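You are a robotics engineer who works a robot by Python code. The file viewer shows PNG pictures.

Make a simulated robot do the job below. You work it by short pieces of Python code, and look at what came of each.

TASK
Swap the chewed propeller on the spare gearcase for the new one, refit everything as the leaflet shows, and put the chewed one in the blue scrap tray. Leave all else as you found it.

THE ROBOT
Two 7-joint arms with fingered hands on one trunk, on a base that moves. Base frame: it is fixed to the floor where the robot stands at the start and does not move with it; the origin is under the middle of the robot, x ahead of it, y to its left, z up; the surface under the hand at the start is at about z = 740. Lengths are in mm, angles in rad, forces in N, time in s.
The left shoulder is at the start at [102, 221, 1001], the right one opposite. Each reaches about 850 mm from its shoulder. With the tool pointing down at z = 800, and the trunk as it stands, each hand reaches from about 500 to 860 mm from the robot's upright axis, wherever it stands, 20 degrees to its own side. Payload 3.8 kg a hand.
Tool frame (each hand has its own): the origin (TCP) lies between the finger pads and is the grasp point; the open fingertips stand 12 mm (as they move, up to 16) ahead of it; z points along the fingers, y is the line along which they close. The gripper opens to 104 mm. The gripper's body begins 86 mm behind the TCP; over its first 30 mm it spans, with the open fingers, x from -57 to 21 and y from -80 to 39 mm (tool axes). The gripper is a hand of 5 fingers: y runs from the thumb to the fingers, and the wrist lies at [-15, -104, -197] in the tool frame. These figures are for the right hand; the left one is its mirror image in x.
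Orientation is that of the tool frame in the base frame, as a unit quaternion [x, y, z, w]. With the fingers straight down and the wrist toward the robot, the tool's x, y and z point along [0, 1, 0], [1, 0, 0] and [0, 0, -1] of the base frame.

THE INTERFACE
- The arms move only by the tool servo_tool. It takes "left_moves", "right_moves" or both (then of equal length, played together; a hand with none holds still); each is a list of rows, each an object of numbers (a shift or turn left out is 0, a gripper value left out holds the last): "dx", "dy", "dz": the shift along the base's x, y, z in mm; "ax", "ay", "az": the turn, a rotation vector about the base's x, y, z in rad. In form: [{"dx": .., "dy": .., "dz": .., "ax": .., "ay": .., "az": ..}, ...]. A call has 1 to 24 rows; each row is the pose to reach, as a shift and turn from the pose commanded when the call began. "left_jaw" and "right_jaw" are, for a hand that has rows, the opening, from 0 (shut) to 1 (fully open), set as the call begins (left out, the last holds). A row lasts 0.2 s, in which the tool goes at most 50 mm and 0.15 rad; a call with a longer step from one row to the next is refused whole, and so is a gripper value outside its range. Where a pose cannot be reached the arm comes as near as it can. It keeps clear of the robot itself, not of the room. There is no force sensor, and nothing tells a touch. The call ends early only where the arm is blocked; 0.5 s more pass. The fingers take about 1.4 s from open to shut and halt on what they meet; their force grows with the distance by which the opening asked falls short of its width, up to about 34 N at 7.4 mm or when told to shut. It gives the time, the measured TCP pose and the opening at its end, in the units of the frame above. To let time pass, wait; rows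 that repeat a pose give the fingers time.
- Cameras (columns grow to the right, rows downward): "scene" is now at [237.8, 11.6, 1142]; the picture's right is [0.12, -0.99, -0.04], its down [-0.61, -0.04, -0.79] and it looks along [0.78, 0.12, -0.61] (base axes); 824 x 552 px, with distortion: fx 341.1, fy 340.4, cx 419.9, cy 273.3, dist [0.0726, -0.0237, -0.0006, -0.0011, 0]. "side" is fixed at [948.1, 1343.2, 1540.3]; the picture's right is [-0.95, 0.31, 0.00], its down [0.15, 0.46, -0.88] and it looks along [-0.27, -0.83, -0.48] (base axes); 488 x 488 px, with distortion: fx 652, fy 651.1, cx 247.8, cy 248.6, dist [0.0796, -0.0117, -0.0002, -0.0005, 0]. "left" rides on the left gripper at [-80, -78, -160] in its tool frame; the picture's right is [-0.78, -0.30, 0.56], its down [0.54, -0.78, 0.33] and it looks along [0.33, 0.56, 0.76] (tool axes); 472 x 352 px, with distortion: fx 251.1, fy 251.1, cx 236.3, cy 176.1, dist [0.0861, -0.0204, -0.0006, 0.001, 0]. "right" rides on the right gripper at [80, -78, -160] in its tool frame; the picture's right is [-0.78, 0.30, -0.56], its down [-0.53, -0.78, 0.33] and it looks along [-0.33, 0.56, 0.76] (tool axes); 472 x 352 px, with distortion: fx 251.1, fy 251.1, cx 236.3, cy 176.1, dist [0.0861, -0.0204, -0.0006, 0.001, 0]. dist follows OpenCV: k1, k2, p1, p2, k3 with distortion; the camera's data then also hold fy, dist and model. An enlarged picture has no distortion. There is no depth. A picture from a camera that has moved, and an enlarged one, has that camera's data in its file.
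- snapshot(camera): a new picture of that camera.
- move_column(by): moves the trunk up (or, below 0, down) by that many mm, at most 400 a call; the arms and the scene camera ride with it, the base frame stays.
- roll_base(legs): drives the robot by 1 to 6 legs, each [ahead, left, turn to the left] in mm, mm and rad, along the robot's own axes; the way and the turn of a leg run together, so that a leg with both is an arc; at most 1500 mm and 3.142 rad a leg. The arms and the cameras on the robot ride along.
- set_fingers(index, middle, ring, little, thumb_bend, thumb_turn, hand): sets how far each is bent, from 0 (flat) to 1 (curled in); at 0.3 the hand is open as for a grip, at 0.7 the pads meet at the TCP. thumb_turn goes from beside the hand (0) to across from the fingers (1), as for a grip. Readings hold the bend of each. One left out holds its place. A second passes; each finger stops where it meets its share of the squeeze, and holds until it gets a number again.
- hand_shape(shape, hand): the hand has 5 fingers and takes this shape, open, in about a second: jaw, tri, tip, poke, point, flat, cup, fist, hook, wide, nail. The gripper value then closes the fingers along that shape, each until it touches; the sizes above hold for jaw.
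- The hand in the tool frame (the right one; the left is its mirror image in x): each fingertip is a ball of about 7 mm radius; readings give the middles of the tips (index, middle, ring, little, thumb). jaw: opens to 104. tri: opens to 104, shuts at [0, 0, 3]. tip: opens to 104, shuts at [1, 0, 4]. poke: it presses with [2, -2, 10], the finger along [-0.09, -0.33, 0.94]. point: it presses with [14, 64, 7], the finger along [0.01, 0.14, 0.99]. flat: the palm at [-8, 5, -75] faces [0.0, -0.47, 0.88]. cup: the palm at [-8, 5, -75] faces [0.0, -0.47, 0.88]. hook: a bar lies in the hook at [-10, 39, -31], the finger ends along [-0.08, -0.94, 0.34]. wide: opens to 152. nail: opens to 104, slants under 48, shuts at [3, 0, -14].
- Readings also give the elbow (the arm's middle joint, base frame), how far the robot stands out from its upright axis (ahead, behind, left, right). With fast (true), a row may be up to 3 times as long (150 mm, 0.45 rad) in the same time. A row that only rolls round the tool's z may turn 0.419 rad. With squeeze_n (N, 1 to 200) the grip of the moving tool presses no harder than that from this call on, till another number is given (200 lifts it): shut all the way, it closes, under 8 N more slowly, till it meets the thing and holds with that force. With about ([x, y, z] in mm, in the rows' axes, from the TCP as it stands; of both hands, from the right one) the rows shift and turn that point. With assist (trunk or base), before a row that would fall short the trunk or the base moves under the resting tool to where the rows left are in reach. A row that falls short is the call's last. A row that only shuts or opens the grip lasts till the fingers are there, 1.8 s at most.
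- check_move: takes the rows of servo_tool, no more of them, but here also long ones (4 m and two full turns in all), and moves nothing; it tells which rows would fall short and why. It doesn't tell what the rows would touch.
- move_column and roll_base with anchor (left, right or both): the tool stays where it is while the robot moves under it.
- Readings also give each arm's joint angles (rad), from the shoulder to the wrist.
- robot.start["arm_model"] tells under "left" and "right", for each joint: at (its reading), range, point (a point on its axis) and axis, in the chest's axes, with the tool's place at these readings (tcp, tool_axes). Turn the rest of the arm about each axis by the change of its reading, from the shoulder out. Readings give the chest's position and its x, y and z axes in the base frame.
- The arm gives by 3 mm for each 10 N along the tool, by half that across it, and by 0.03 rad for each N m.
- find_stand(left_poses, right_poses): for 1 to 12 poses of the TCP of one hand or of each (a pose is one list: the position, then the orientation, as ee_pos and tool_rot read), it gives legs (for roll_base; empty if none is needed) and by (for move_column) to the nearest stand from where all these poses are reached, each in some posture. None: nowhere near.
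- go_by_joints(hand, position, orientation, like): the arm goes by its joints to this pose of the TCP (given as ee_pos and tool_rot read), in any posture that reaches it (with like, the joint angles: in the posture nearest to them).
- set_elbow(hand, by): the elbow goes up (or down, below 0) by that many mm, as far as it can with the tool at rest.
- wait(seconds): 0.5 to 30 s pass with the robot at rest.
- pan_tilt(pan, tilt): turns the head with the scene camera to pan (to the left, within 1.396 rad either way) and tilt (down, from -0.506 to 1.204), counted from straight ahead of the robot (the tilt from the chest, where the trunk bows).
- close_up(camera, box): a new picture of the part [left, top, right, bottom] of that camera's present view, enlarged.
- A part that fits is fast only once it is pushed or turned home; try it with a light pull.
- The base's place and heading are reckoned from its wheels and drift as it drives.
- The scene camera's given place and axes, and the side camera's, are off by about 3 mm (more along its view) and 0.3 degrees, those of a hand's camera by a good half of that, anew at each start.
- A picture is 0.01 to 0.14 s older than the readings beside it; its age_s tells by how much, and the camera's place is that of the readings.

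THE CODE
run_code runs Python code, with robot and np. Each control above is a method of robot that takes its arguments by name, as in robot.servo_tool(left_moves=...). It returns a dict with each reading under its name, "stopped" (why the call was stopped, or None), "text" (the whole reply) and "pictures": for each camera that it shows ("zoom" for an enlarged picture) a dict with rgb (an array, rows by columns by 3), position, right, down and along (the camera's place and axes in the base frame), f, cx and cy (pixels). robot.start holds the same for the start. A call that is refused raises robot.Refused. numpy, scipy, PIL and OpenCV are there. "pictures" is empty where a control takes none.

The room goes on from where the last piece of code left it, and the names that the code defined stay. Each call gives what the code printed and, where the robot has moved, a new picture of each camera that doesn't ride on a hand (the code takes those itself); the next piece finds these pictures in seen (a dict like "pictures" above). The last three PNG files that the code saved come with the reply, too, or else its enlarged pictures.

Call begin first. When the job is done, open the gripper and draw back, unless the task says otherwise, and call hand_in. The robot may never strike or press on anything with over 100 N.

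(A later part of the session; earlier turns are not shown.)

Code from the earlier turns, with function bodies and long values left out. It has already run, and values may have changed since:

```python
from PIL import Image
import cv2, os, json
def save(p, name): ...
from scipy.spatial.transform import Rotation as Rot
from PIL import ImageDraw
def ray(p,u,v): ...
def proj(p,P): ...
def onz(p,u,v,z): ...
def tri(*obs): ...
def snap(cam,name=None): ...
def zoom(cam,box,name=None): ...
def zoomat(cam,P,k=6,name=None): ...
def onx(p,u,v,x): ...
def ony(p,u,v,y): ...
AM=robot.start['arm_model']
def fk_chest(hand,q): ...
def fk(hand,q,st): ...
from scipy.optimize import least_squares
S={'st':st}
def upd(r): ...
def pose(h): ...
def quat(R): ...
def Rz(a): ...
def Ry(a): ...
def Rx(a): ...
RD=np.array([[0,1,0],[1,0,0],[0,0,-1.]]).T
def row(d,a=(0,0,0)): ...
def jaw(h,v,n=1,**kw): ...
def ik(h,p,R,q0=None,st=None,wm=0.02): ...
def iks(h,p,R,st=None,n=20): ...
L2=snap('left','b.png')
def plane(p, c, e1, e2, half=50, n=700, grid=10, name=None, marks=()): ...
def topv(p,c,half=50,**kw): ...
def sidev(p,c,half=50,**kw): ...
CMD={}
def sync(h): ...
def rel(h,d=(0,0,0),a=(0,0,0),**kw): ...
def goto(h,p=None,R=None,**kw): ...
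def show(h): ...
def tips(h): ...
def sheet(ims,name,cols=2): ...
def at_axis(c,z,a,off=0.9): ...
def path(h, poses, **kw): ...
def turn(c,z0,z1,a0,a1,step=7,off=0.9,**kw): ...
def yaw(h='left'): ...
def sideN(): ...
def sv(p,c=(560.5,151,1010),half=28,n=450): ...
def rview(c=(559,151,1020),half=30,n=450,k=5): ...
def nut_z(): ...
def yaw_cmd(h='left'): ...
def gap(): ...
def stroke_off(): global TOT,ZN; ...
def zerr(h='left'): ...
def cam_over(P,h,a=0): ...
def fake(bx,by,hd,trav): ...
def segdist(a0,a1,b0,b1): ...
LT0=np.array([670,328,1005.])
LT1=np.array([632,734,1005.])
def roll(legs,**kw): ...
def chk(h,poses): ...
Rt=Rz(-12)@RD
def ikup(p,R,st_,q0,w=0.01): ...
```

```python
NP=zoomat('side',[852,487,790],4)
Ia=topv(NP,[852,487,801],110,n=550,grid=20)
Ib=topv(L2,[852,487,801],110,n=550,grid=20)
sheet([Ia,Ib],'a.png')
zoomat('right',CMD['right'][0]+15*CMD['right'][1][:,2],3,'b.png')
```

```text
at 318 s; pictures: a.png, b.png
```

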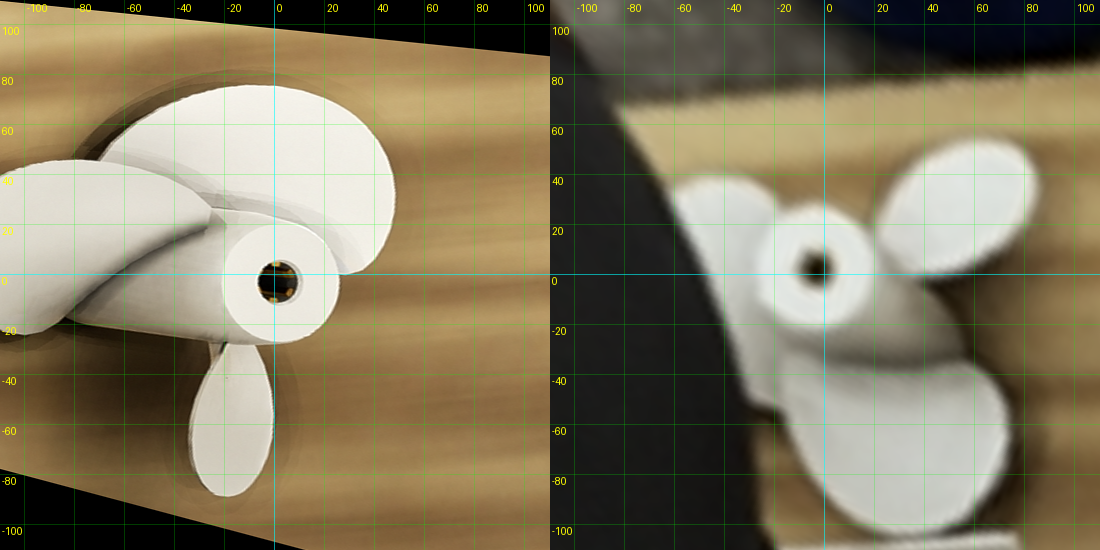

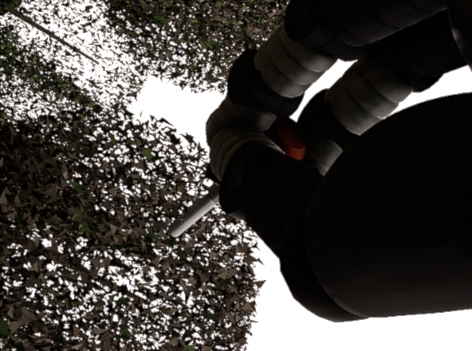

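```python
print(S['st']['right_fingertips'],S['st']['right_grip_width'],S['st']['right_bend'])
pr,Rr=pose('right')
zoomat('left',pr,4,'a.png'); zoomat('side',pr+[10,0,0],8,'b.png'); zoomat('scene',pr,5,'c.png')
```

```text
[[9.3, 8.0, 3.3], [-10.9, 4.2, 0.7], [-24.9, -4.4, -64.8], [-36.8, -4.8, -69.9], [8.1, 1.2, -2.5]] 5.5 [0.7, 0.71, 1.0, 1.0, 0.71, 0.99]
at 318 s; pictures: a.png, b.png, c.png
```

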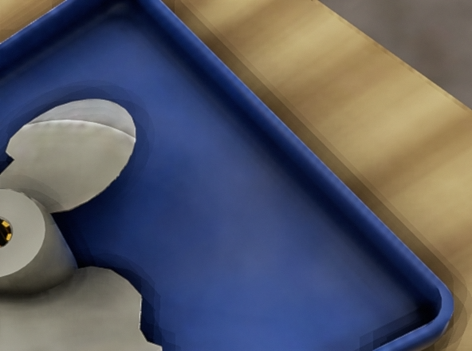

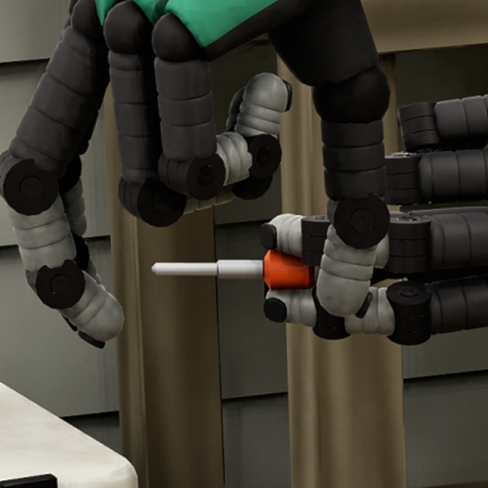

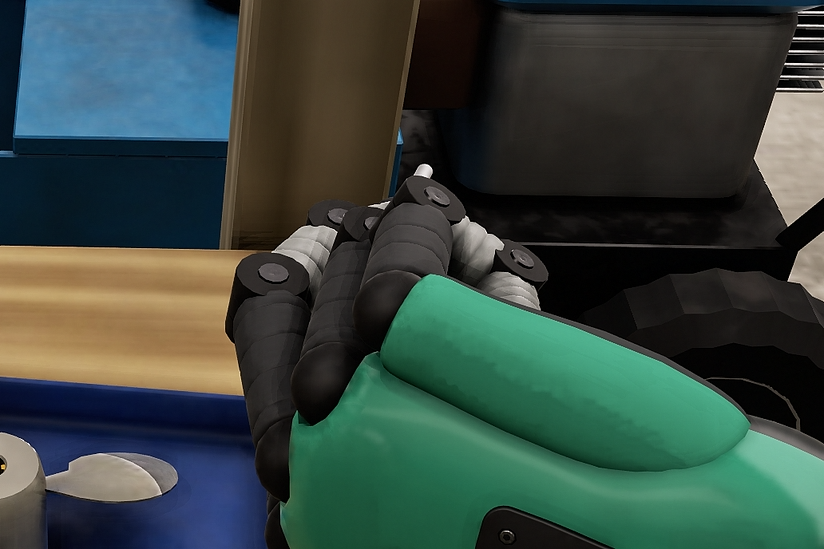

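```python
import glob
fs=sorted(glob.glob('**/*right*.png',recursive=True),key=os.path.getmtime); print(len(fs),fs[:3],fs[-3:], os.listdir('.')[:10])
if len(fs)>8:
    idx=np.linspace(8,len(fs)-1,12).astype(int)
    sheet([Image.open(fs[i]).convert('RGB').crop((180,150,320,290)).resize((280,280),Image.BICUBIC) for i in idx],'a.png',4); print([fs[i] for i in idx])
```

```text
53 ['pics/101_right.png', 'pics/188_right.png', 'pics/217_right.png'] ['pics/194_right.png', 'pics/126_right.png', 'pics/238_right.png'] ['now.json', '.link', '.new', 'a.png', '.mark', 'c.png', '.shown', 'printed.txt', 'pics', 'b.png']
['pics/469_right.png', 'pics/258_right.png', 'pics/053_right.png', 'pics/175_right.png', 'pics/207_right.png', 'pics/261_right.png', 'pics/275_right.png', 'pics/341_right.png', 'pics/181_right.png', 'pics/070_right.png', 'pics/197_right.png', 'pics/238_right.png']
at 318 s; pictures: a.png
```

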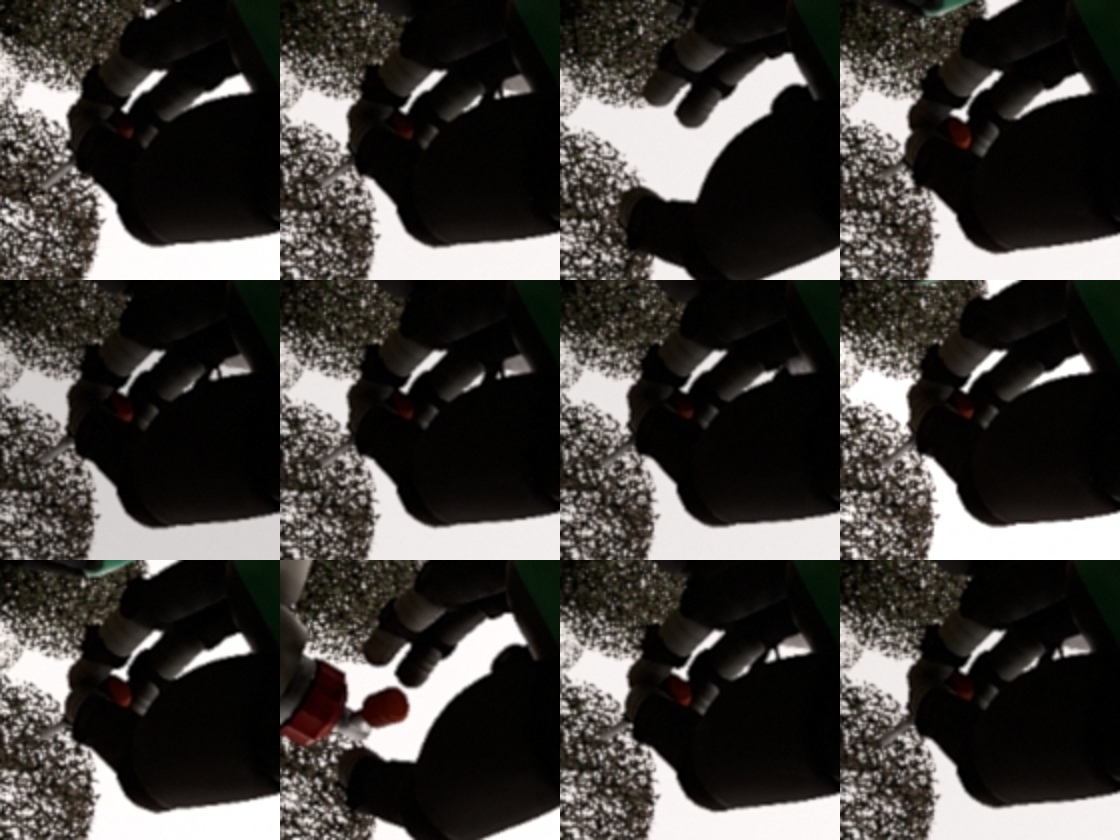

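```python
r=roll([[-40,290,0]]); show('left'); show('right'); print(r['right_fingertips'])
upd(robot.pan_tilt(pan=0.05,tilt=0.9))
sc=snap('scene')
BL=zoomat('scene',[460,-40,760],6,'a.png')
Rv=Rz(90)@RD
for a in (90,60,30):
    print(a,ik('right',np.array([460,-40,810.]),Rz(a)@RD))
zoomat('right',CMD['right'][0]+15*CMD['right'][1][:,2],3,'b.png')
```

```text
[11.0, -71.4, -0.001] None
left t 320.7 pos [ 560.2  130.9 1148.9] err [0. 0. 0.] aerr(deg) [0. 0. 0.] w 62.7 q [ 1.89  0.95 -1.39  1.78  1.29 -1.46  0.84]
right t 320.7 pos [ 481.5 -103.  1094.4] err [0. 0. 0.] aerr(deg) [0. 0. 0.] w 5.5 q [ 0.61  0.93 -0.84  2.45 -0.04 -0.56 -0.55]
[[9.3, 8.0, 3.3], [-10.9, 4.2, 0.7], [-24.9, -4.4, -64.8], [-36.8, -4.8, -69.9], [8.1, 1.2, -2.5]]
90 (array([ 0.98,  0.46, -1.2 ,  1.53,  1.37, -1.05, -0.72]), np.float64(0.0005581642371508121), np.float64(9.578823793387645e-06), np.float64(0.8602717325384189))
60 (array([ 0.88,  0.52, -1.19,  1.75,  0.89, -0.97,  0.04]), np.float64(0.0005301764257916232), np.float64(5.377440005492092e-06), np.float64(0.765213832410689))
30 (array([ 0.88,  0.49, -1.27,  1.85,  0.44, -1.15,  0.79]), np.float64(0.0016730034104472824), np.float64(1.2912653480984553e-05), np.float64(0.6650730464261669))
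at 322 s; pictures: scene, side, a.png, b.png
```

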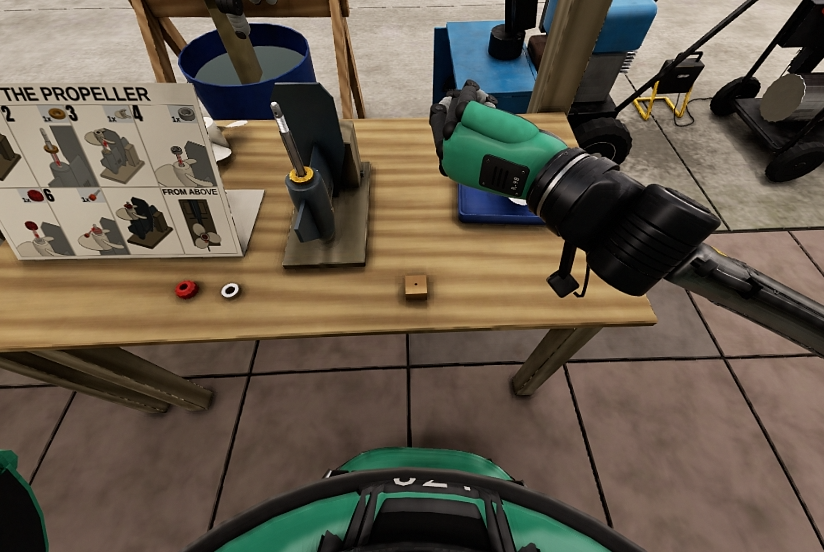

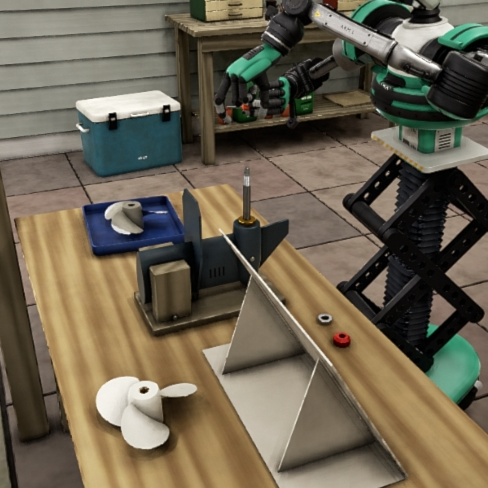

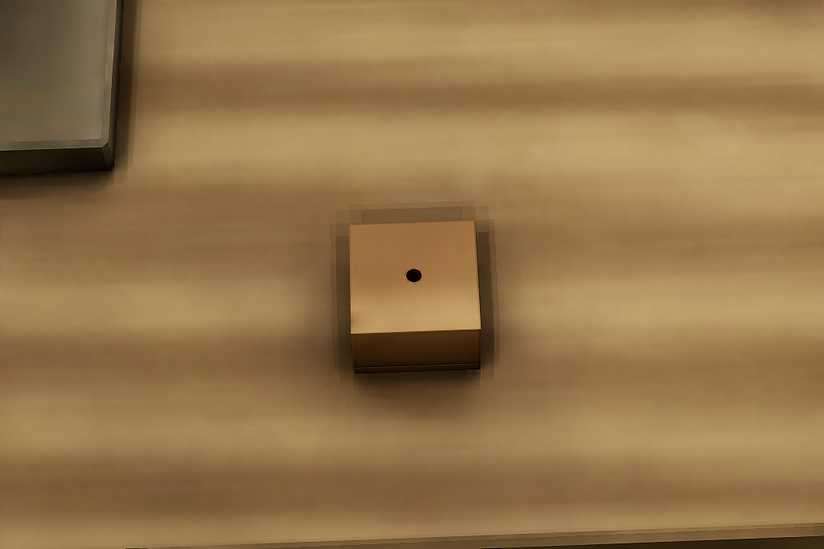

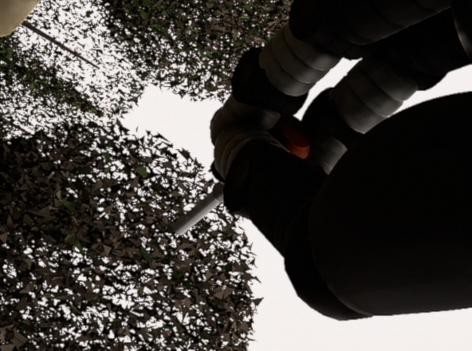

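```python
Rv=Rz(80)@RD
chk('right',[((480,-100,950),CMD['right'][1]),((470,-70,900),Rv),((460,-45,850),Rv)])
goto('right',(490,-110,960),step=20)
goto('right',(470,-70,890),Rv,step=15,astep=0.08); show('right')
goto('right',(460,-45,850),step=15); show('right'); print(S['st']['right_fingertips'])
RB=zoomat('right',[460,-42,795],2.5,'a.png')
SB=zoomat('scene',[460,-42,800],5,'b.png')
```

```text
every row is in reach
right fingertips at the last pose, as now bent (base frame): [[452.0, -35.0, 847.0], [472.0, -43.0, 849.0], [484.0, -53.0, 915.0], [496.0, -56.0, 920.0], [452.0, -42.0, 852.0]]
right t 328.2 pos [469.5 -69.8 890.1] err [-0.5  0.2  0.1] aerr(deg) [-0.   -0.    0.02] w 5.2 q [ 0.95  0.54 -0.98  1.74  1.27 -1.22 -0.47]
right t 329.4 pos [459.7 -44.3 850.6] err [-0.3  0.7  0.6] aerr(deg) [-0.   -0.    0.02] w 5.2 q [ 0.89  0.48 -1.04  1.7   1.19 -1.14 -0.46]
[[9.9, 7.2, 3.3], [-11.3, 3.2, 1.1], [-24.9, -4.4, -64.8], [-36.8, -4.8, -69.9], [8.6, 1.7, -1.6]]
at 329 s; pictures: scene, side, a.png, b.png
```

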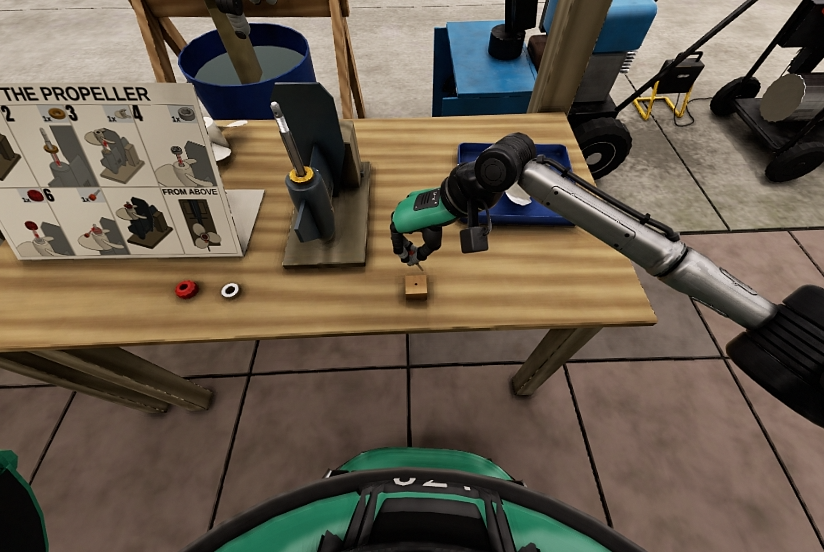

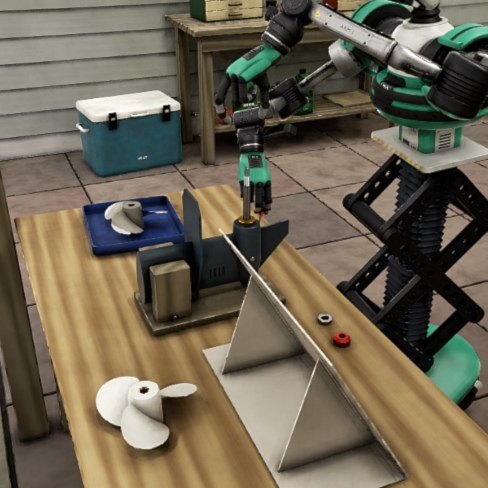

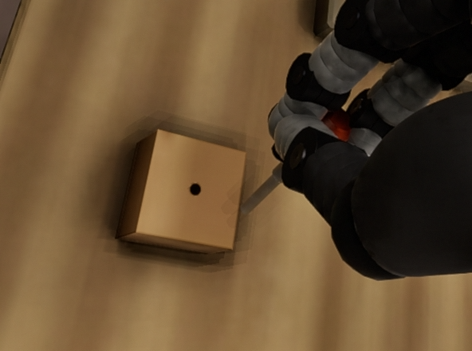

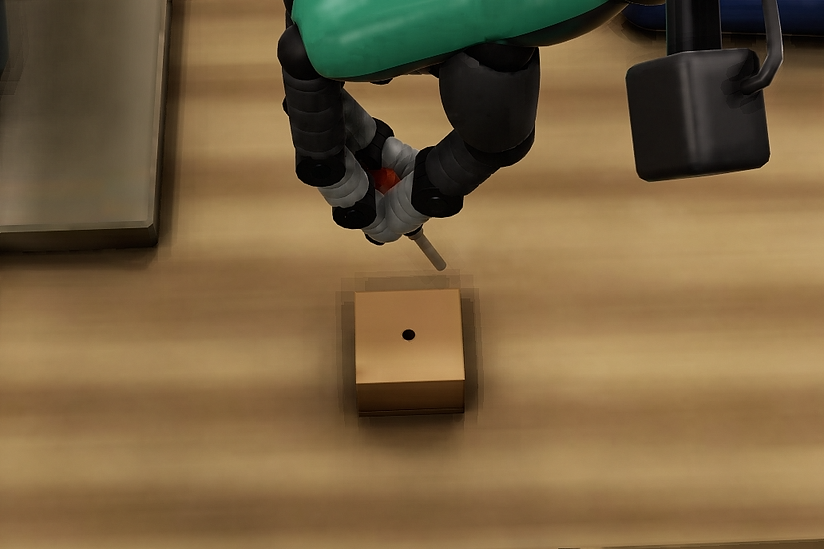

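```python
CAMT={'left':(np.array([-80,-78,-160.]),np.array([[-0.78,-0.30,0.56],[0.54,-0.78,0.33],[0.33,0.56,0.76]])),
      'right':(np.array([80,-78,-160.]),np.array([[-0.78,0.30,-0.56],[-0.53,-0.78,0.33],[-0.33,0.56,0.76]]))}
def look_poses(h,cam,tgt,uv=None,rolls=range(0,360,20),q0=None):
    uv=uv or ((340,140) if h=='left' else (132,140))
    c,Ax=CAMT[h]; dt=Ax[2]+Ax[0]*(uv[0]-236)/251+Ax[1]*(uv[1]-176)/251; dt/=np.linalg.norm(dt)
    dw=np.array(tgt,float)-cam; dw/=np.linalg.norm(dw)
    R0=Rot.align_vectors([dw],[dt])[0].as_matrix(); out=[]
    for a in rolls:
        R=Rot.from_rotvec(dw*np.radians(a)).as_matrix()@R0; p=np.array(cam,float)-R@c
        q,e1,e2,m=ik(h,p,R,q0)
        if e1<1 and e2<0.01 and m>0.1:
            pts=fk(h,q,S['st'])[2]; out.append((a,p,R,q,m,pts))
            print(a,'tcp',p.round(0),'z',R[:,2],'wrist',pts[5].round(0),'elb',pts[3].round(0),'m',round(m,2),q)
    return out
o=look_poses('left',[410,270,900],[460,-42,800])
```

```text
0 tcp [521. 130. 821.] z [ 0.07 -0.67 -0.74] wrist [490. 339. 896.] elb [ 195.  354. 1043.] m 0.87 [ 0.82  0.87 -1.1   1.06 -0.38  1.14  1.33]
20 tcp [527. 122. 851.] z [ 0.25 -0.65 -0.72] wrist [493. 329. 927.] elb [ 190.  363. 1052.] m 0.87 [ 0.82  0.92 -1.06  1.18 -0.41  1.13  1.07]
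40 tcp [522. 111. 881.] z [ 0.4  -0.64 -0.65] wrist [485. 319. 956.] elb [ 179.  377. 1063.] m 0.9 [ 0.81  0.98 -1.03  1.33 -0.43  1.11  0.79]
60 tcp [507. 101. 907.] z [ 0.53 -0.66 -0.53] wrist [467. 308. 980.] elb [ 163.  391. 1075.] m 0.93 [ 0.78  1.07 -1.    1.49 -0.44  1.08  0.51]
80 tcp [483.  91. 926.] z [ 0.61 -0.7  -0.38] wrist [441. 299. 996.] elb [ 143.  405. 1087.] m 0.86 [ 0.72  1.16 -0.96  1.65 -0.46  1.05  0.2 ]
100 tcp [453.  83. 935.] z [ 0.63 -0.75 -0.21] wrist [ 411.  292. 1003.] elb [ 122.  417. 1100.] m 0.72 [ 0.63  1.24 -0.91  1.8  -0.48  1.   -0.13]
120 tcp [422.  78. 934.] z [ 0.59 -0.81 -0.05] wrist [379. 288. 999.] elb [ 102.  425. 1112.] m 0.61 [ 0.5   1.32 -0.85  1.91 -0.51  0.96 -0.5 ]
140 tcp [392.  77. 923.] z [ 0.49 -0.87  0.09] wrist [351. 288. 985.] elb [  50.  405. 1050.] m 0.51 [-0.09  1.1  -0.19  1.97  2.26 -1.08  2.49]
160 tcp [367.  80. 902.] z [ 0.35 -0.92  0.18] wrist [328. 291. 963.] elb [  17.  383. 1018.] m 0.53 [-0.25  0.94 -0.04  1.99  2.06 -1.17  2.17]
180 tcp [351.  86. 875.] z [ 0.19 -0.96  0.22] wrist [315. 298. 935.] elb [ -2. 364. 999.] m 0.57 [-0.3   0.83  0.01  1.94  1.94 -1.21  1.79]
200 tcp [345.  94. 845.] z [ 0.01 -0.98  0.2 ] wrist [312. 308. 905.] elb [ -5. 350. 985.] m 0.66 [-0.29  0.77  0.    1.85  1.88 -1.22  1.37]
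220 tcp [350. 105. 815.] z [-0.14 -0.98  0.13] wrist [320. 318. 875.] elb [  5. 337. 971.] m 0.78 [-0.23  0.71 -0.03  1.72  1.85 -1.22  0.95]
240 tcp [365. 116. 789.] z [-0.27 -0.96  0.01] wrist [337. 329. 851.] elb [ 25. 323. 957.] m 0.77 [-0.12  0.65 -0.05  1.57  1.84 -1.24  0.54]
260 tcp [389. 125. 771.] z [-0.35 -0.93 -0.15] wrist [363. 338. 835.] elb [ 55. 310. 946.] m 0.74 [ 0.    0.6  -0.07  1.4   1.83 -1.27  0.14]
280 tcp [419. 133. 761.] z [-0.37 -0.88 -0.31] wrist [393. 345. 828.] elb [ 88. 298. 942.] m 0.71 [ 0.14  0.55 -0.09  1.24  1.83 -1.3  -0.25]
300 tcp [450. 138. 762.] z [-0.33 -0.82 -0.47] wrist [425. 349. 832.] elb [121. 289. 945.] m 0.67 [ 0.27  0.52 -0.11  1.11  1.84 -1.34 -0.61]
320 tcp [480. 139. 773.] z [-0.23 -0.76 -0.61] wrist [454. 349. 846.] elb [149. 284. 951.] m 0.63 [ 0.38  0.5  -0.12  1.02  1.86 -1.38 -0.95]
340 tcp [505. 137. 794.] z [-0.09 -0.71 -0.7 ] wrist [476. 346. 868.] elb [166. 282. 958.] m 0.6 [ 0.46  0.49 -0.14  1.01  1.88 -1.41 -1.25]
at 329 s; pictures: none, as the robot has not moved
```

```python
jaw('left',0.25)
ob=[x for x in o if x[0]==120][0]
pL=ob[1]+[-10,20,0]; RL=ob[2]
chk('left',[((470,140,1130),RD),((430,110,1050),RL),(pL,RL)])
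goto('left',(470,140,1130),step=30)
goto('left',(430,110,1050),RL,step=25,astep=0.12); show('left')
goto('left',pL,step=20); show('left')
LB=zoomat('left',[460,-48,810],3.5,'a.png')
RB=zoomat('right',[460,-50,805],4,'b.png')
SB=zoomat('scene',[460,-42,800],6,'c.png')
```

```text
left hand would fall short: row 2 (row 2: joint 4 at its end (1 is at the shoulder); short by 69.0 mm and 2.182 rad; another posture of the arm reaches the last pose; with assist the robot looks for a place from which the rows are in reach)
left fingertips at the last pose, as now bent (base frame): [[401.0, 88.0, 919.0], [396.0, 83.0, 935.0], [376.0, 142.0, 964.0], [370.0, 144.0, 975.0], [430.0, 108.0, 944.0]]
left t 335.2 pos [ 461.5  133.2 1109.1] err [31.5 23.2 59.1] aerr(deg) [-42.25  74.38  89.56] w 23.8 q [ 1.7   1.54 -1.38  2.51  0.96 -0.9   0.46]
left t 335.7 pos [ 463.1  131.8 1099.7] err [ 51.59  33.6  165.6 ] aerr(deg) [-42.37  74.2   89.73] w 23.8 q [ 1.68  1.53 -1.4   2.51  0.92 -0.88  0.48]
at 336 s; pictures: scene, side, a.png, b.png, c.png
```

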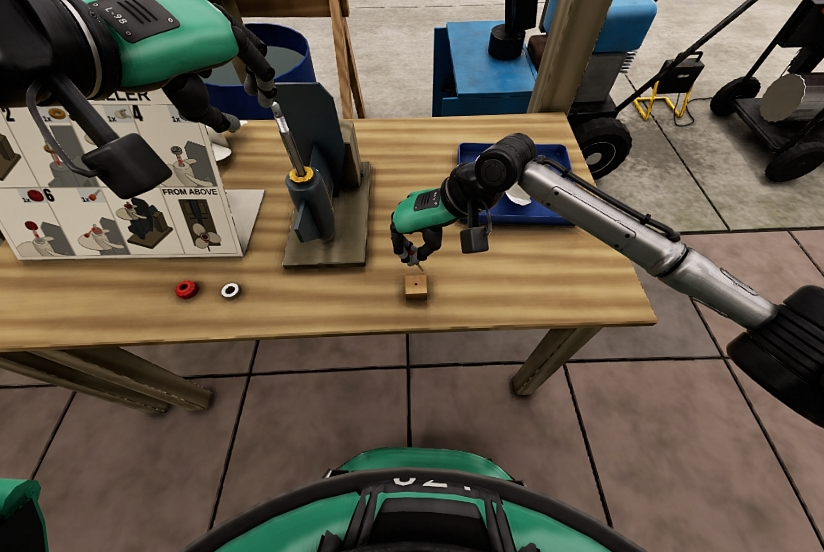

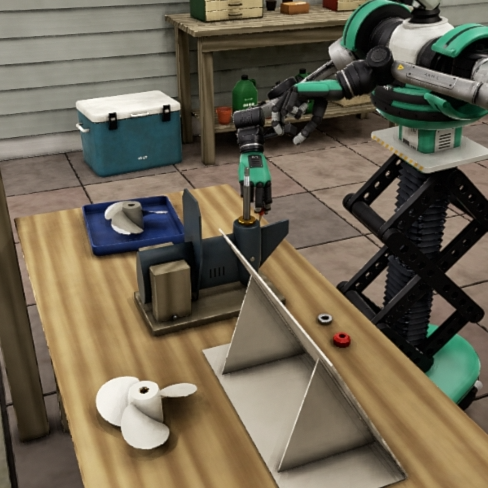

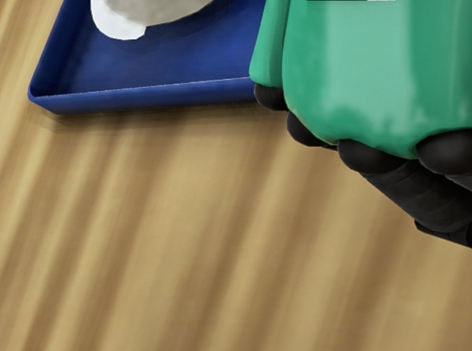

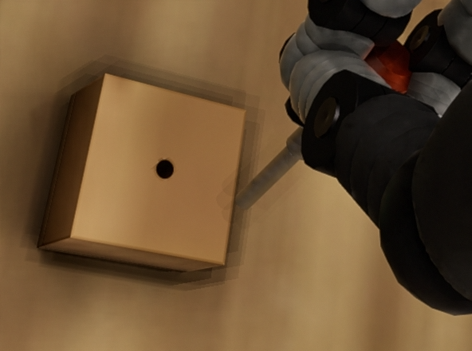

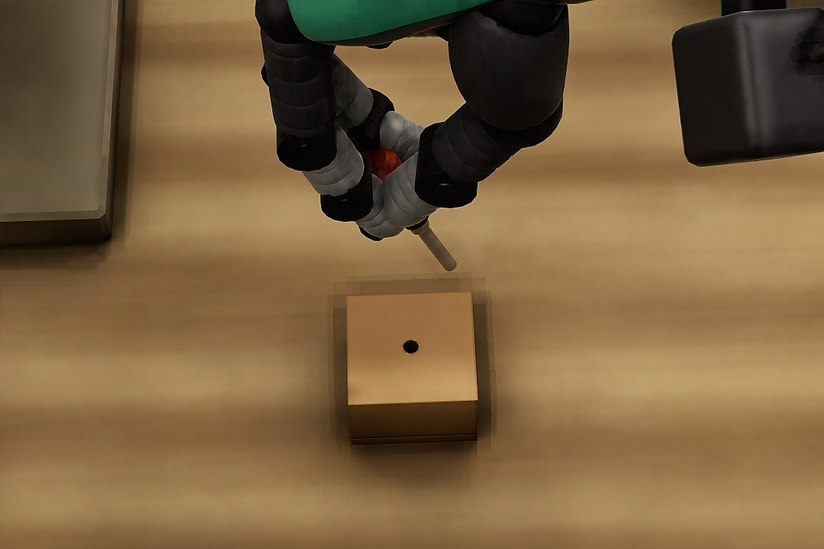

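```python
print(S['st']['text'][:400])
sync('left')
class Short(Exception): pass
def guard(h,r):
    p,R=pose(h); e=np.linalg.norm(p-CMD[h][0]); a=np.degrees(np.linalg.norm(Rot.from_matrix(R@CMD[h][1].T).as_rotvec()))
    if r.get('stopped') or e>12 or a>4:
        print('SHORT',e,a,r['text'][:300]); sync(h); raise Short()
def path(h,poses,**kw):
    for i in range(0,len(poses),24):
        p0,R0=CMD[h]; ch=poses[i:i+24]
        rows=[row(p-p0,Rot.from_matrix(R@R0.T).as_rotvec()) for p,R in ch]
        r=upd(robot.servo_tool(**{h+'_moves':rows},**kw))
        CMD[h]=[np.array(ch[-1][0],float),ch[-1][1].copy()]
        guard(h,r)
    return r
def rel(h,d=(0,0,0),a=(0,0,0),step=30,astep=0.1,hold=0,**kw):
    d=np.array(d,float); a=np.array(a,float); p0,R0=CMD[h]
    n=int(max(1,np.ceil(np.linalg.norm(d)/step),np.ceil(np.linalg.norm(a)/astep)))
    P=[(p0+d*(i+1)/n,Rot.from_rotvec(a*(i+1)/n).as_matrix()@R0) for i in range(n)]
    return path(h,P+[P[-1]]*hold,**kw)
def jplan(h,p,R,q1=None,n=None,verbose=True):
    q0=np.array(S['st'][h+'_joint angles']); q1,e1,e2,m=ik(h,np.array(p,float),R,q0 if q1 is None else q1)
    assert e1<1 and e2<0.01,(e1,e2)
    for n in range(4,100):
        P=[fk(h,q0+(q1-q0)*(i+1)/n,S['st']) for i in range(n)]
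        seq=[(CMD[h][0],CMD[h][1])]+[(a,Rot.from_matrix(b).as_matrix()) for a,b,c in P]; seq[-1]=(np.array(p,float),R)
        if max(np.linalg.norm(seq[i+1][0]-seq[i][0]) for i in range(n))<25 and max(np.linalg.norm(Rot.from_matrix(seq[i+1][1]@seq[i][1].T).as_rotvec()) for i in range(n))<0.11: break
    if verbose:
        print(q0,q1)
        for a,b,c in P[::max(1,n//6)]+P[-1:]: print('tcp',a.round(0),'cam',(a+b@CAMT[h][0]).round(0),'wrist',c[5].round(0),'elb',c[3].round(0))
    return seq[1:]
JP=jplan('left',pL+[0,0,60],RL,ob[3])
```

```text
t: 335.7
left_ee_pos: [463.1, 131.8, 1099.7]
left_tool_rot: [0.853, 0.443, 0.267, 0.069]
left_grip_width: 23.8
left_shape: tri
left_bend: [0.6, 0.6, 0.95, 0.96, 0.61, 1.0]
left_fingertips: [[-9.0, 20.3, 3.9], [8.5, 19.9, 4.3], [24.7, -6.9, -56.0], [37.0, -8.4, -62.1], [-0.2, -21.4, 4.6]]
left_joint angles: [1.676, 1.534, -1.395, 2.512, 0.916, -0.881, 0.48]
left_elbow: [88.2, 436.7, 1194.7]
left ha
[ 1.68  1.53 -1.4   2.51  0.92 -0.88  0.48] [ 0.46  1.49 -0.72  2.01 -0.38  0.99 -0.47]
tcp [ 475.  129. 1106.] cam [ 292.  102. 1169.] wrist [ 298.  187. 1231.] elb [  88.  438. 1195.]
tcp [ 505.  123. 1123.] cam [ 311.  122. 1144.] wrist [ 316.  200. 1214.] elb [  89.  438. 1191.]
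tcp [ 523.  115. 1133.] cam [ 331.  145. 1116.] wrist [ 333.  215. 1195.] elb [  91.  438. 1186.]
tcp [ 528.  106. 1134.] cam [ 351.  171. 1086.] wrist [ 346.  230. 1173.] elb [  91.  438. 1181.]
tcp [ 521.   96. 1122.] cam [ 369.  199. 1056.] wrist [ 357.  246. 1149.] elb [  91.  437. 1176.]
tcp [ 502.   88. 1096.] cam [ 384.  228. 1026.] wrist [ 365.  264. 1124.] elb [  89.  437. 1171.]
tcp [ 470.   86. 1058.] cam [395. 256. 998.] wrist [ 370.  282. 1097.] elb [  87.  437. 1165.]
tcp [ 428.   93. 1011.] cam [400. 282. 969.] wrist [ 370.  301. 1069.] elb [  84.  437. 1160.]
tcp [412.  98. 994.] cam [400. 290. 960.] wrist [ 369.  308. 1059.] elb [  83.  437. 1159.]
at 336 s; pictures: none, as the robot has not moved
```

```python
path('left',JP); show('left')
goto('left',pL,step=20); show('left')
LB=zoomat('left',[460,-48,810],3.5,'a.png')
sidev(LB,[460,-48,810],55,grid=5,name='b.png')
```

```text
left t 341.2 pos [409.7  99.6 991.4] err [-1.81  1.4  -2.7 ] aerr(deg) [0.14 0.29 0.05] w 23.8 q [ 0.63  1.51 -0.91  2.02 -0.36  0.98 -0.49]
left t 342.1 pos [410.9  98.7 933. ] err [-0.61  0.5  -1.1 ] aerr(deg) [ 0.13  0.25 -0.15] w 23.8 q [ 0.56  1.41 -0.96  1.92 -0.41  0.97 -0.6 ]
sidev right = [-0.984, -0.179, 0.0]
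at 342 s; pictures: scene, side, a.png, b.png
```

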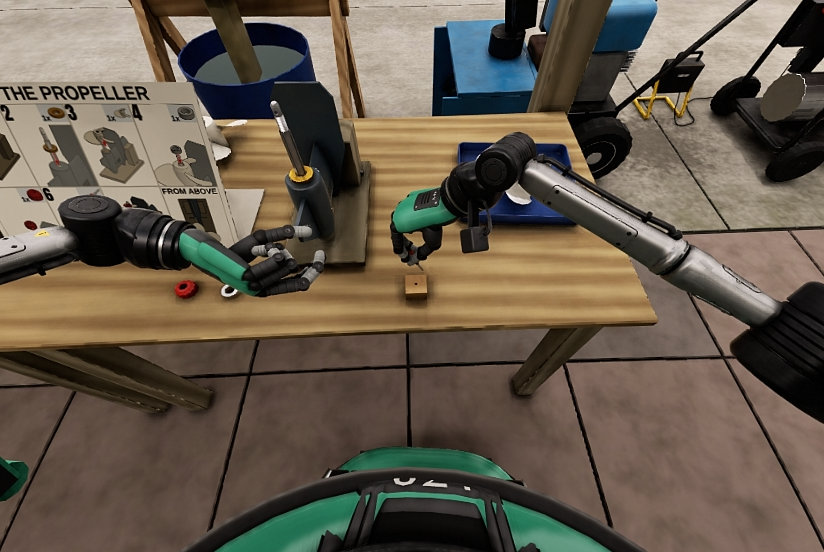

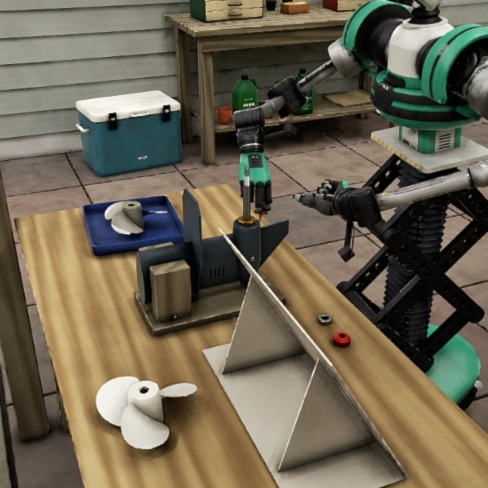

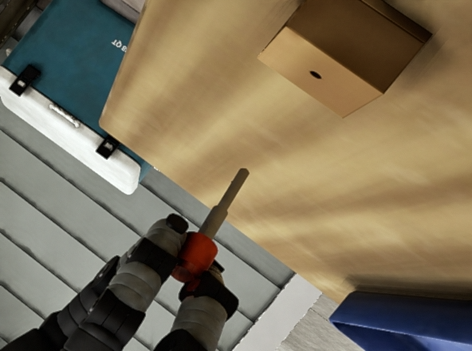

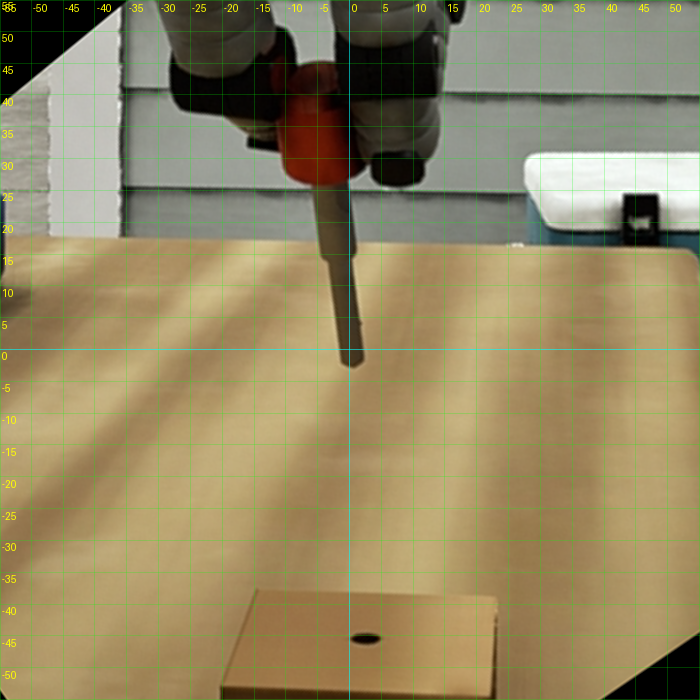

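```python
def line_dir(*obs):
    N=[]
    for p,a,b in obs:
        n=np.cross(ray(p,*a)[1],ray(p,*b)[1]); N.append(n/np.linalg.norm(n))
    U,s,Vt=np.linalg.svd(np.array(N)); d=Vt[-1]; print('res deg',np.degrees(np.array(N)@d)); return d
tipP,e=tri((LB,245,170),(SB,452,267),(RB,239,207)); print('tip',tipP,e)
hole,e=tri((LB,316,74),(SB,410.5,347),(RB,164.5,169)); print('hole',hole,e)
d=line_dir((LB,(245,170),(205,236)),(SB,(452,267),(419,226)),(RB,(239,207),(295,151))); d*=-np.sign(d[2]); print(d,np.degrees(np.arccos(-d[2])))
pr,Rr=pose('right'); print('tool frame tip',Rr.T@(tipP-pr),'dir',Rr.T@d)
def mark(p,pts,name=None,k=1):
    I=Image.fromarray(np.asarray(p['rgb']).astype(np.uint8)); I=I.resize((I.size[0]*k,I.size[1]*k),Image.BICUBIC); dr=ImageDraw.Draw(I)
    for uv in proj(p,pts): 
        x,y=(uv+0.5)*k; dr.ellipse([x-2,y-2,x+2,y+2],outline=(0,255,255))
    if name: I.save(name)
    return I
pts=[tipP-d*s for s in (0,10,21,36,53)]
mark(LB,pts,'a.png',2); mark(RB,pts,'b.png',2); mark(SB,pts,'c.png')
```

```text
tip [461.05 -55.17 805.62] [0.41 1.65 1.55]
hole [456.66 -42.14 766.27] [0.45 1.65 1.47]
res deg [ 0.04 -0.08  0.1 ]
[-0.03 -0.44 -0.9 ] 25.87937846676257
tool frame tip [ -3.08 -10.29  45.18] dir [-0.05 -0.43  0.9 ]
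at 342 s; pictures: a.png, b.png, c.png
```

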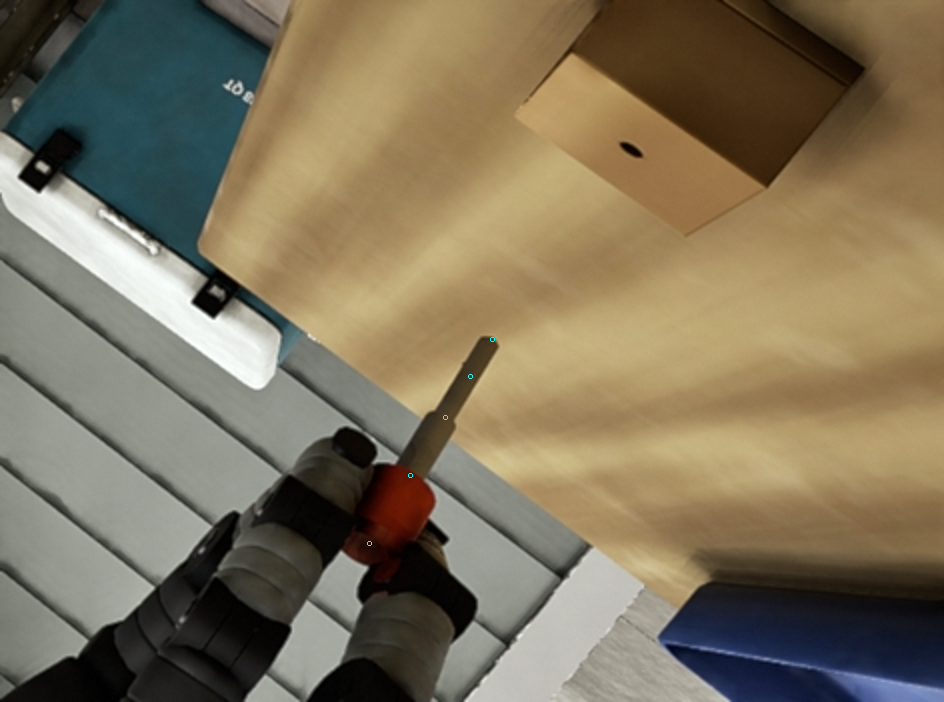

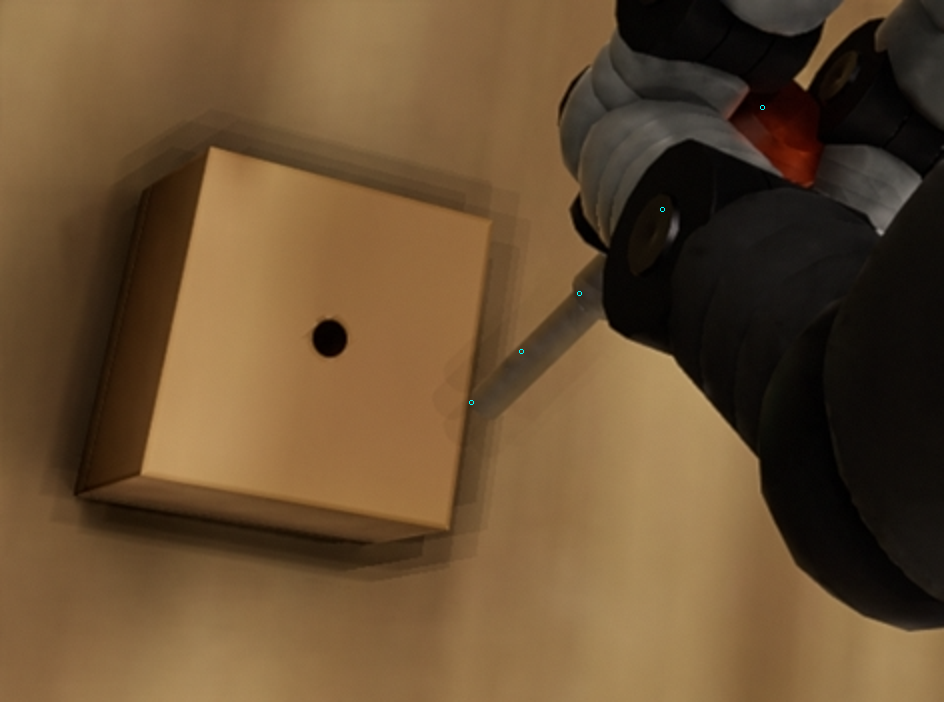

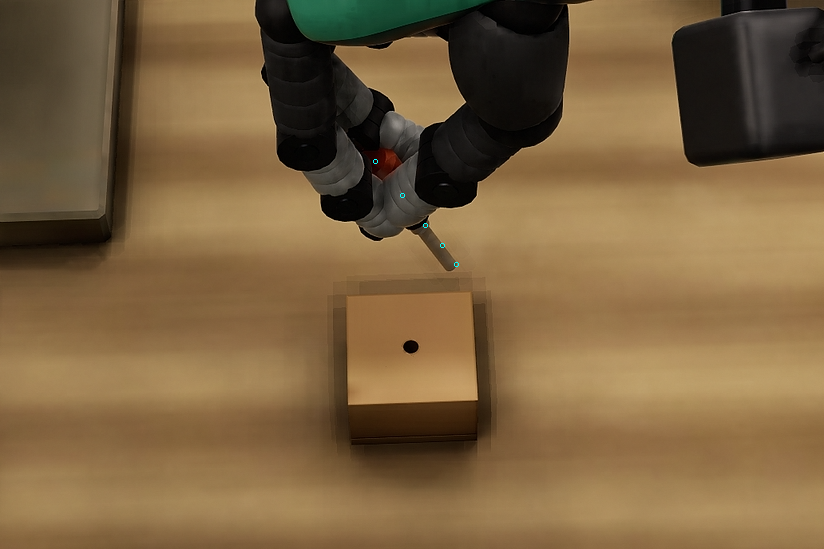

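```python
tipT=Rr.T@(tipP-pr); dT=Rr.T@d
Rfix=Rot.align_vectors([[0,0,-1.]],[d])[0].as_matrix()
Rn=Rfix@CMD['right'][1]
def tip_to(P,R): return np.array(P,float)-R@tipT
chk('right',[(tip_to(hole+[0,0,30],Rn),Rn),(tip_to(hole+[0,0,-20],Rn),Rn)])
goto('right',tip_to(hole+[0,0,30],Rn),Rn,step=10,astep=0.06)
goto('right',tip_to(hole+[0,0,8],Rn),step=6); show('right')
def three(c):
    return zoomat('left',c,6),zoomat('right',c,6),zoomat('scene',c,6)
LB,RB,SB=three(hole+[0,0,15])
sidev(LB,hole+[0,0,15],25,grid=5,name='a.png'); sidev(RB,hole+[0,0,15],25,grid=5,name='b.png'); sidev(SB,hole+[0,0,15],25,grid=5,name='c.png')
```

```text
every row is in reach
right fingertips at the last pose, as now bent (base frame): [[446.0, -43.0, 792.0], [466.0, -51.0, 791.0], [476.0, -88.0, 847.0], [488.0, -93.0, 850.0], [447.0, -50.0, 794.0]]
right t 345.4 pos [453.4 -52.  819.1] err [-0.59  0.2  -0.43] aerr(deg) [0.03 0.2  0.04] w 5.2 q [ 0.58  0.58 -0.84  1.64  1.63 -0.83 -1.02]
sidev right = [-0.985, -0.174, 0.0]
sidev right = [0.809, -0.588, 0.0]
sidev right = [0.082, -0.997, 0.0]
at 345 s; pictures: scene, side, a.png, b.png, c.png
```

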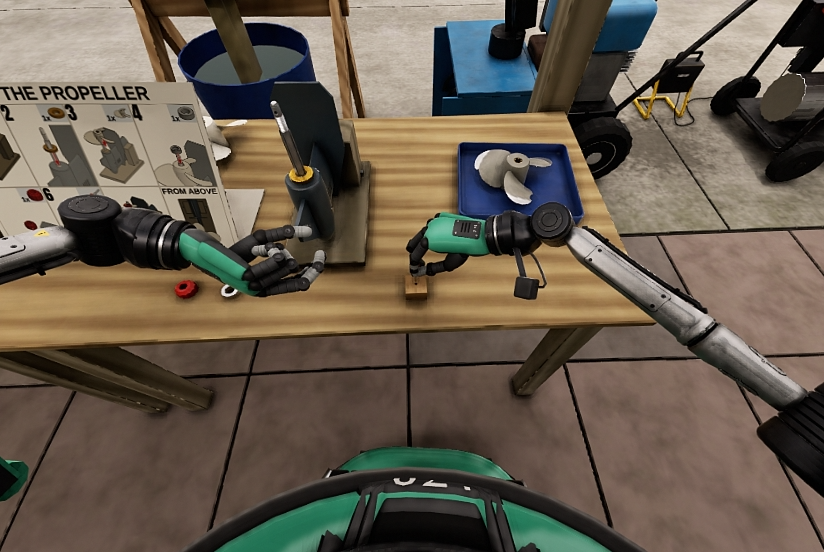

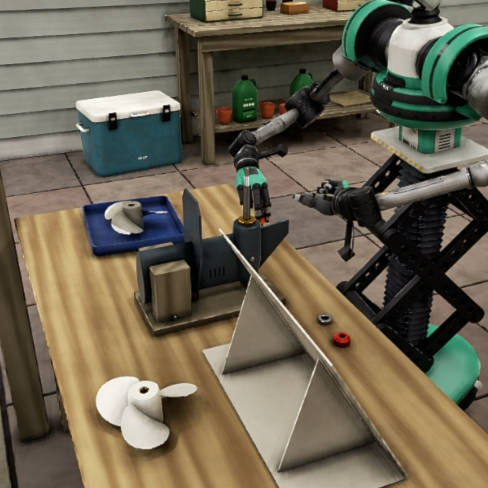

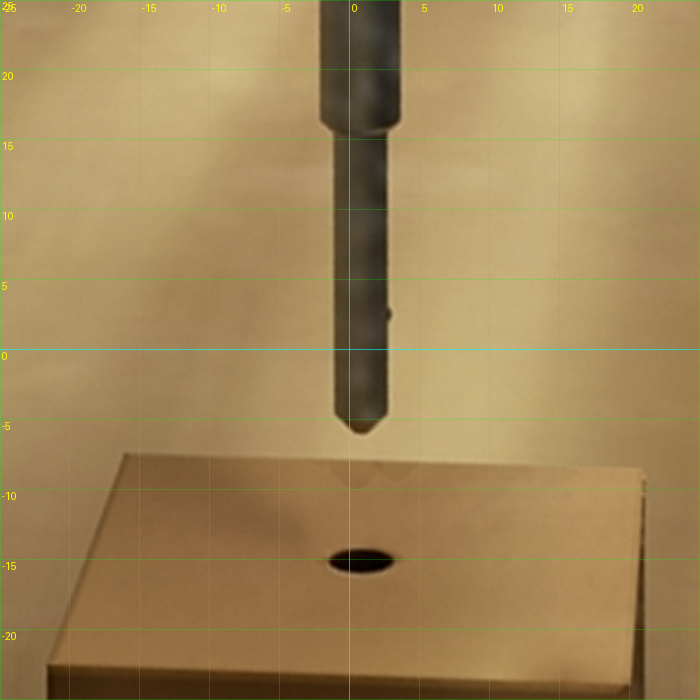

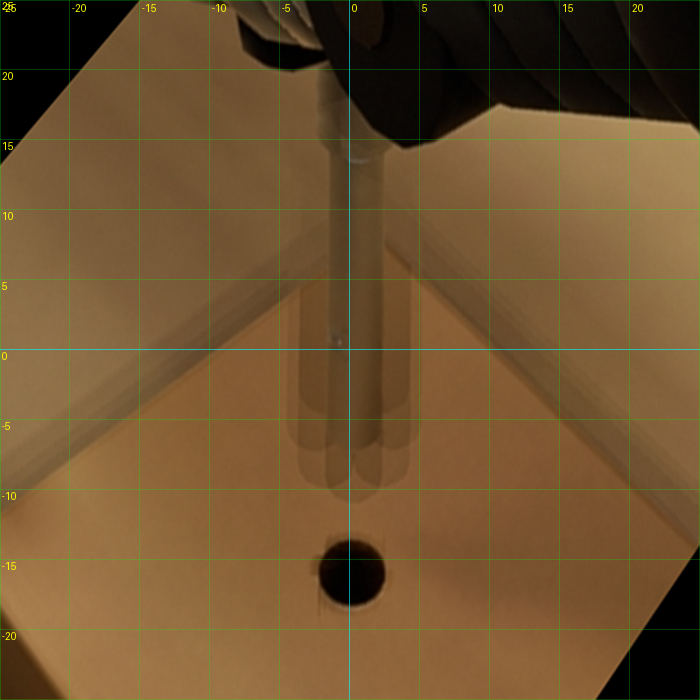

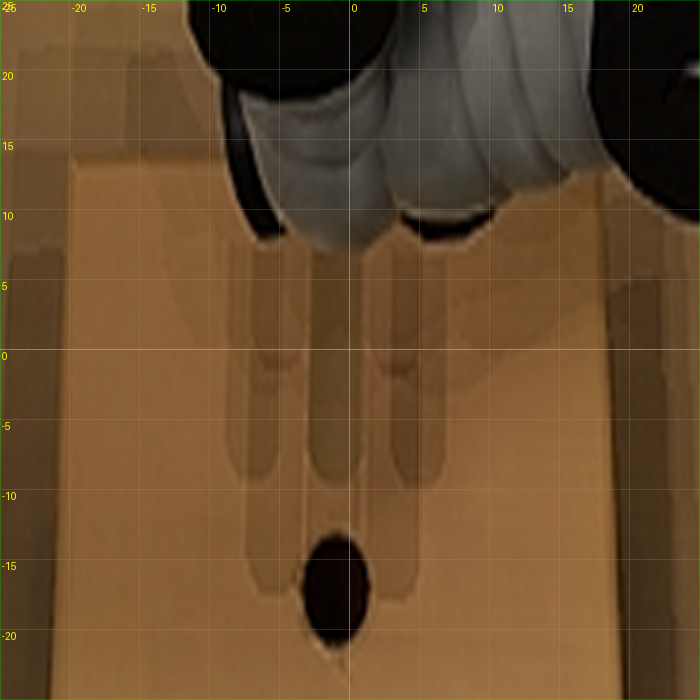

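```python
def tv(c,half=20,n=400):
    LB,RB,SB=three(c); out=[]
    for p in (LB,RB,SB):
        d_=np.array(c,float)-p['position']; d_[2]=0; d_/=np.linalg.norm(d_)
        out.append(plane(p,c,[d_[1],-d_[0],0],(0,0,1),half,n=n,grid=5))
    return out
rel('right',(0,0,-7),step=2); show('right')
i1=tv(hole+[0,0,8])
rel('right',(0,0,-5),step=1.5); show('right')
i2=tv(hole+[0,0,8])
sheet(i1+i2,'a.png',3)
```

```text
right t 346.5 pos [452.8 -52.5 813.1] err [-1.19 -0.3   0.57] aerr(deg) [0.03 0.2  0.04] w 5.2 q [ 0.58  0.56 -0.84  1.62  1.64 -0.83 -1.05]
right t 347.6 pos [452.  -53.3 807. ] err [-1.99 -1.1  -0.53] aerr(deg) [0.03 0.2  0.04] w 5.2 q [ 0.57  0.56 -0.84  1.61  1.64 -0.83 -1.06]
at 348 s; pictures: scene, side, a.png
```

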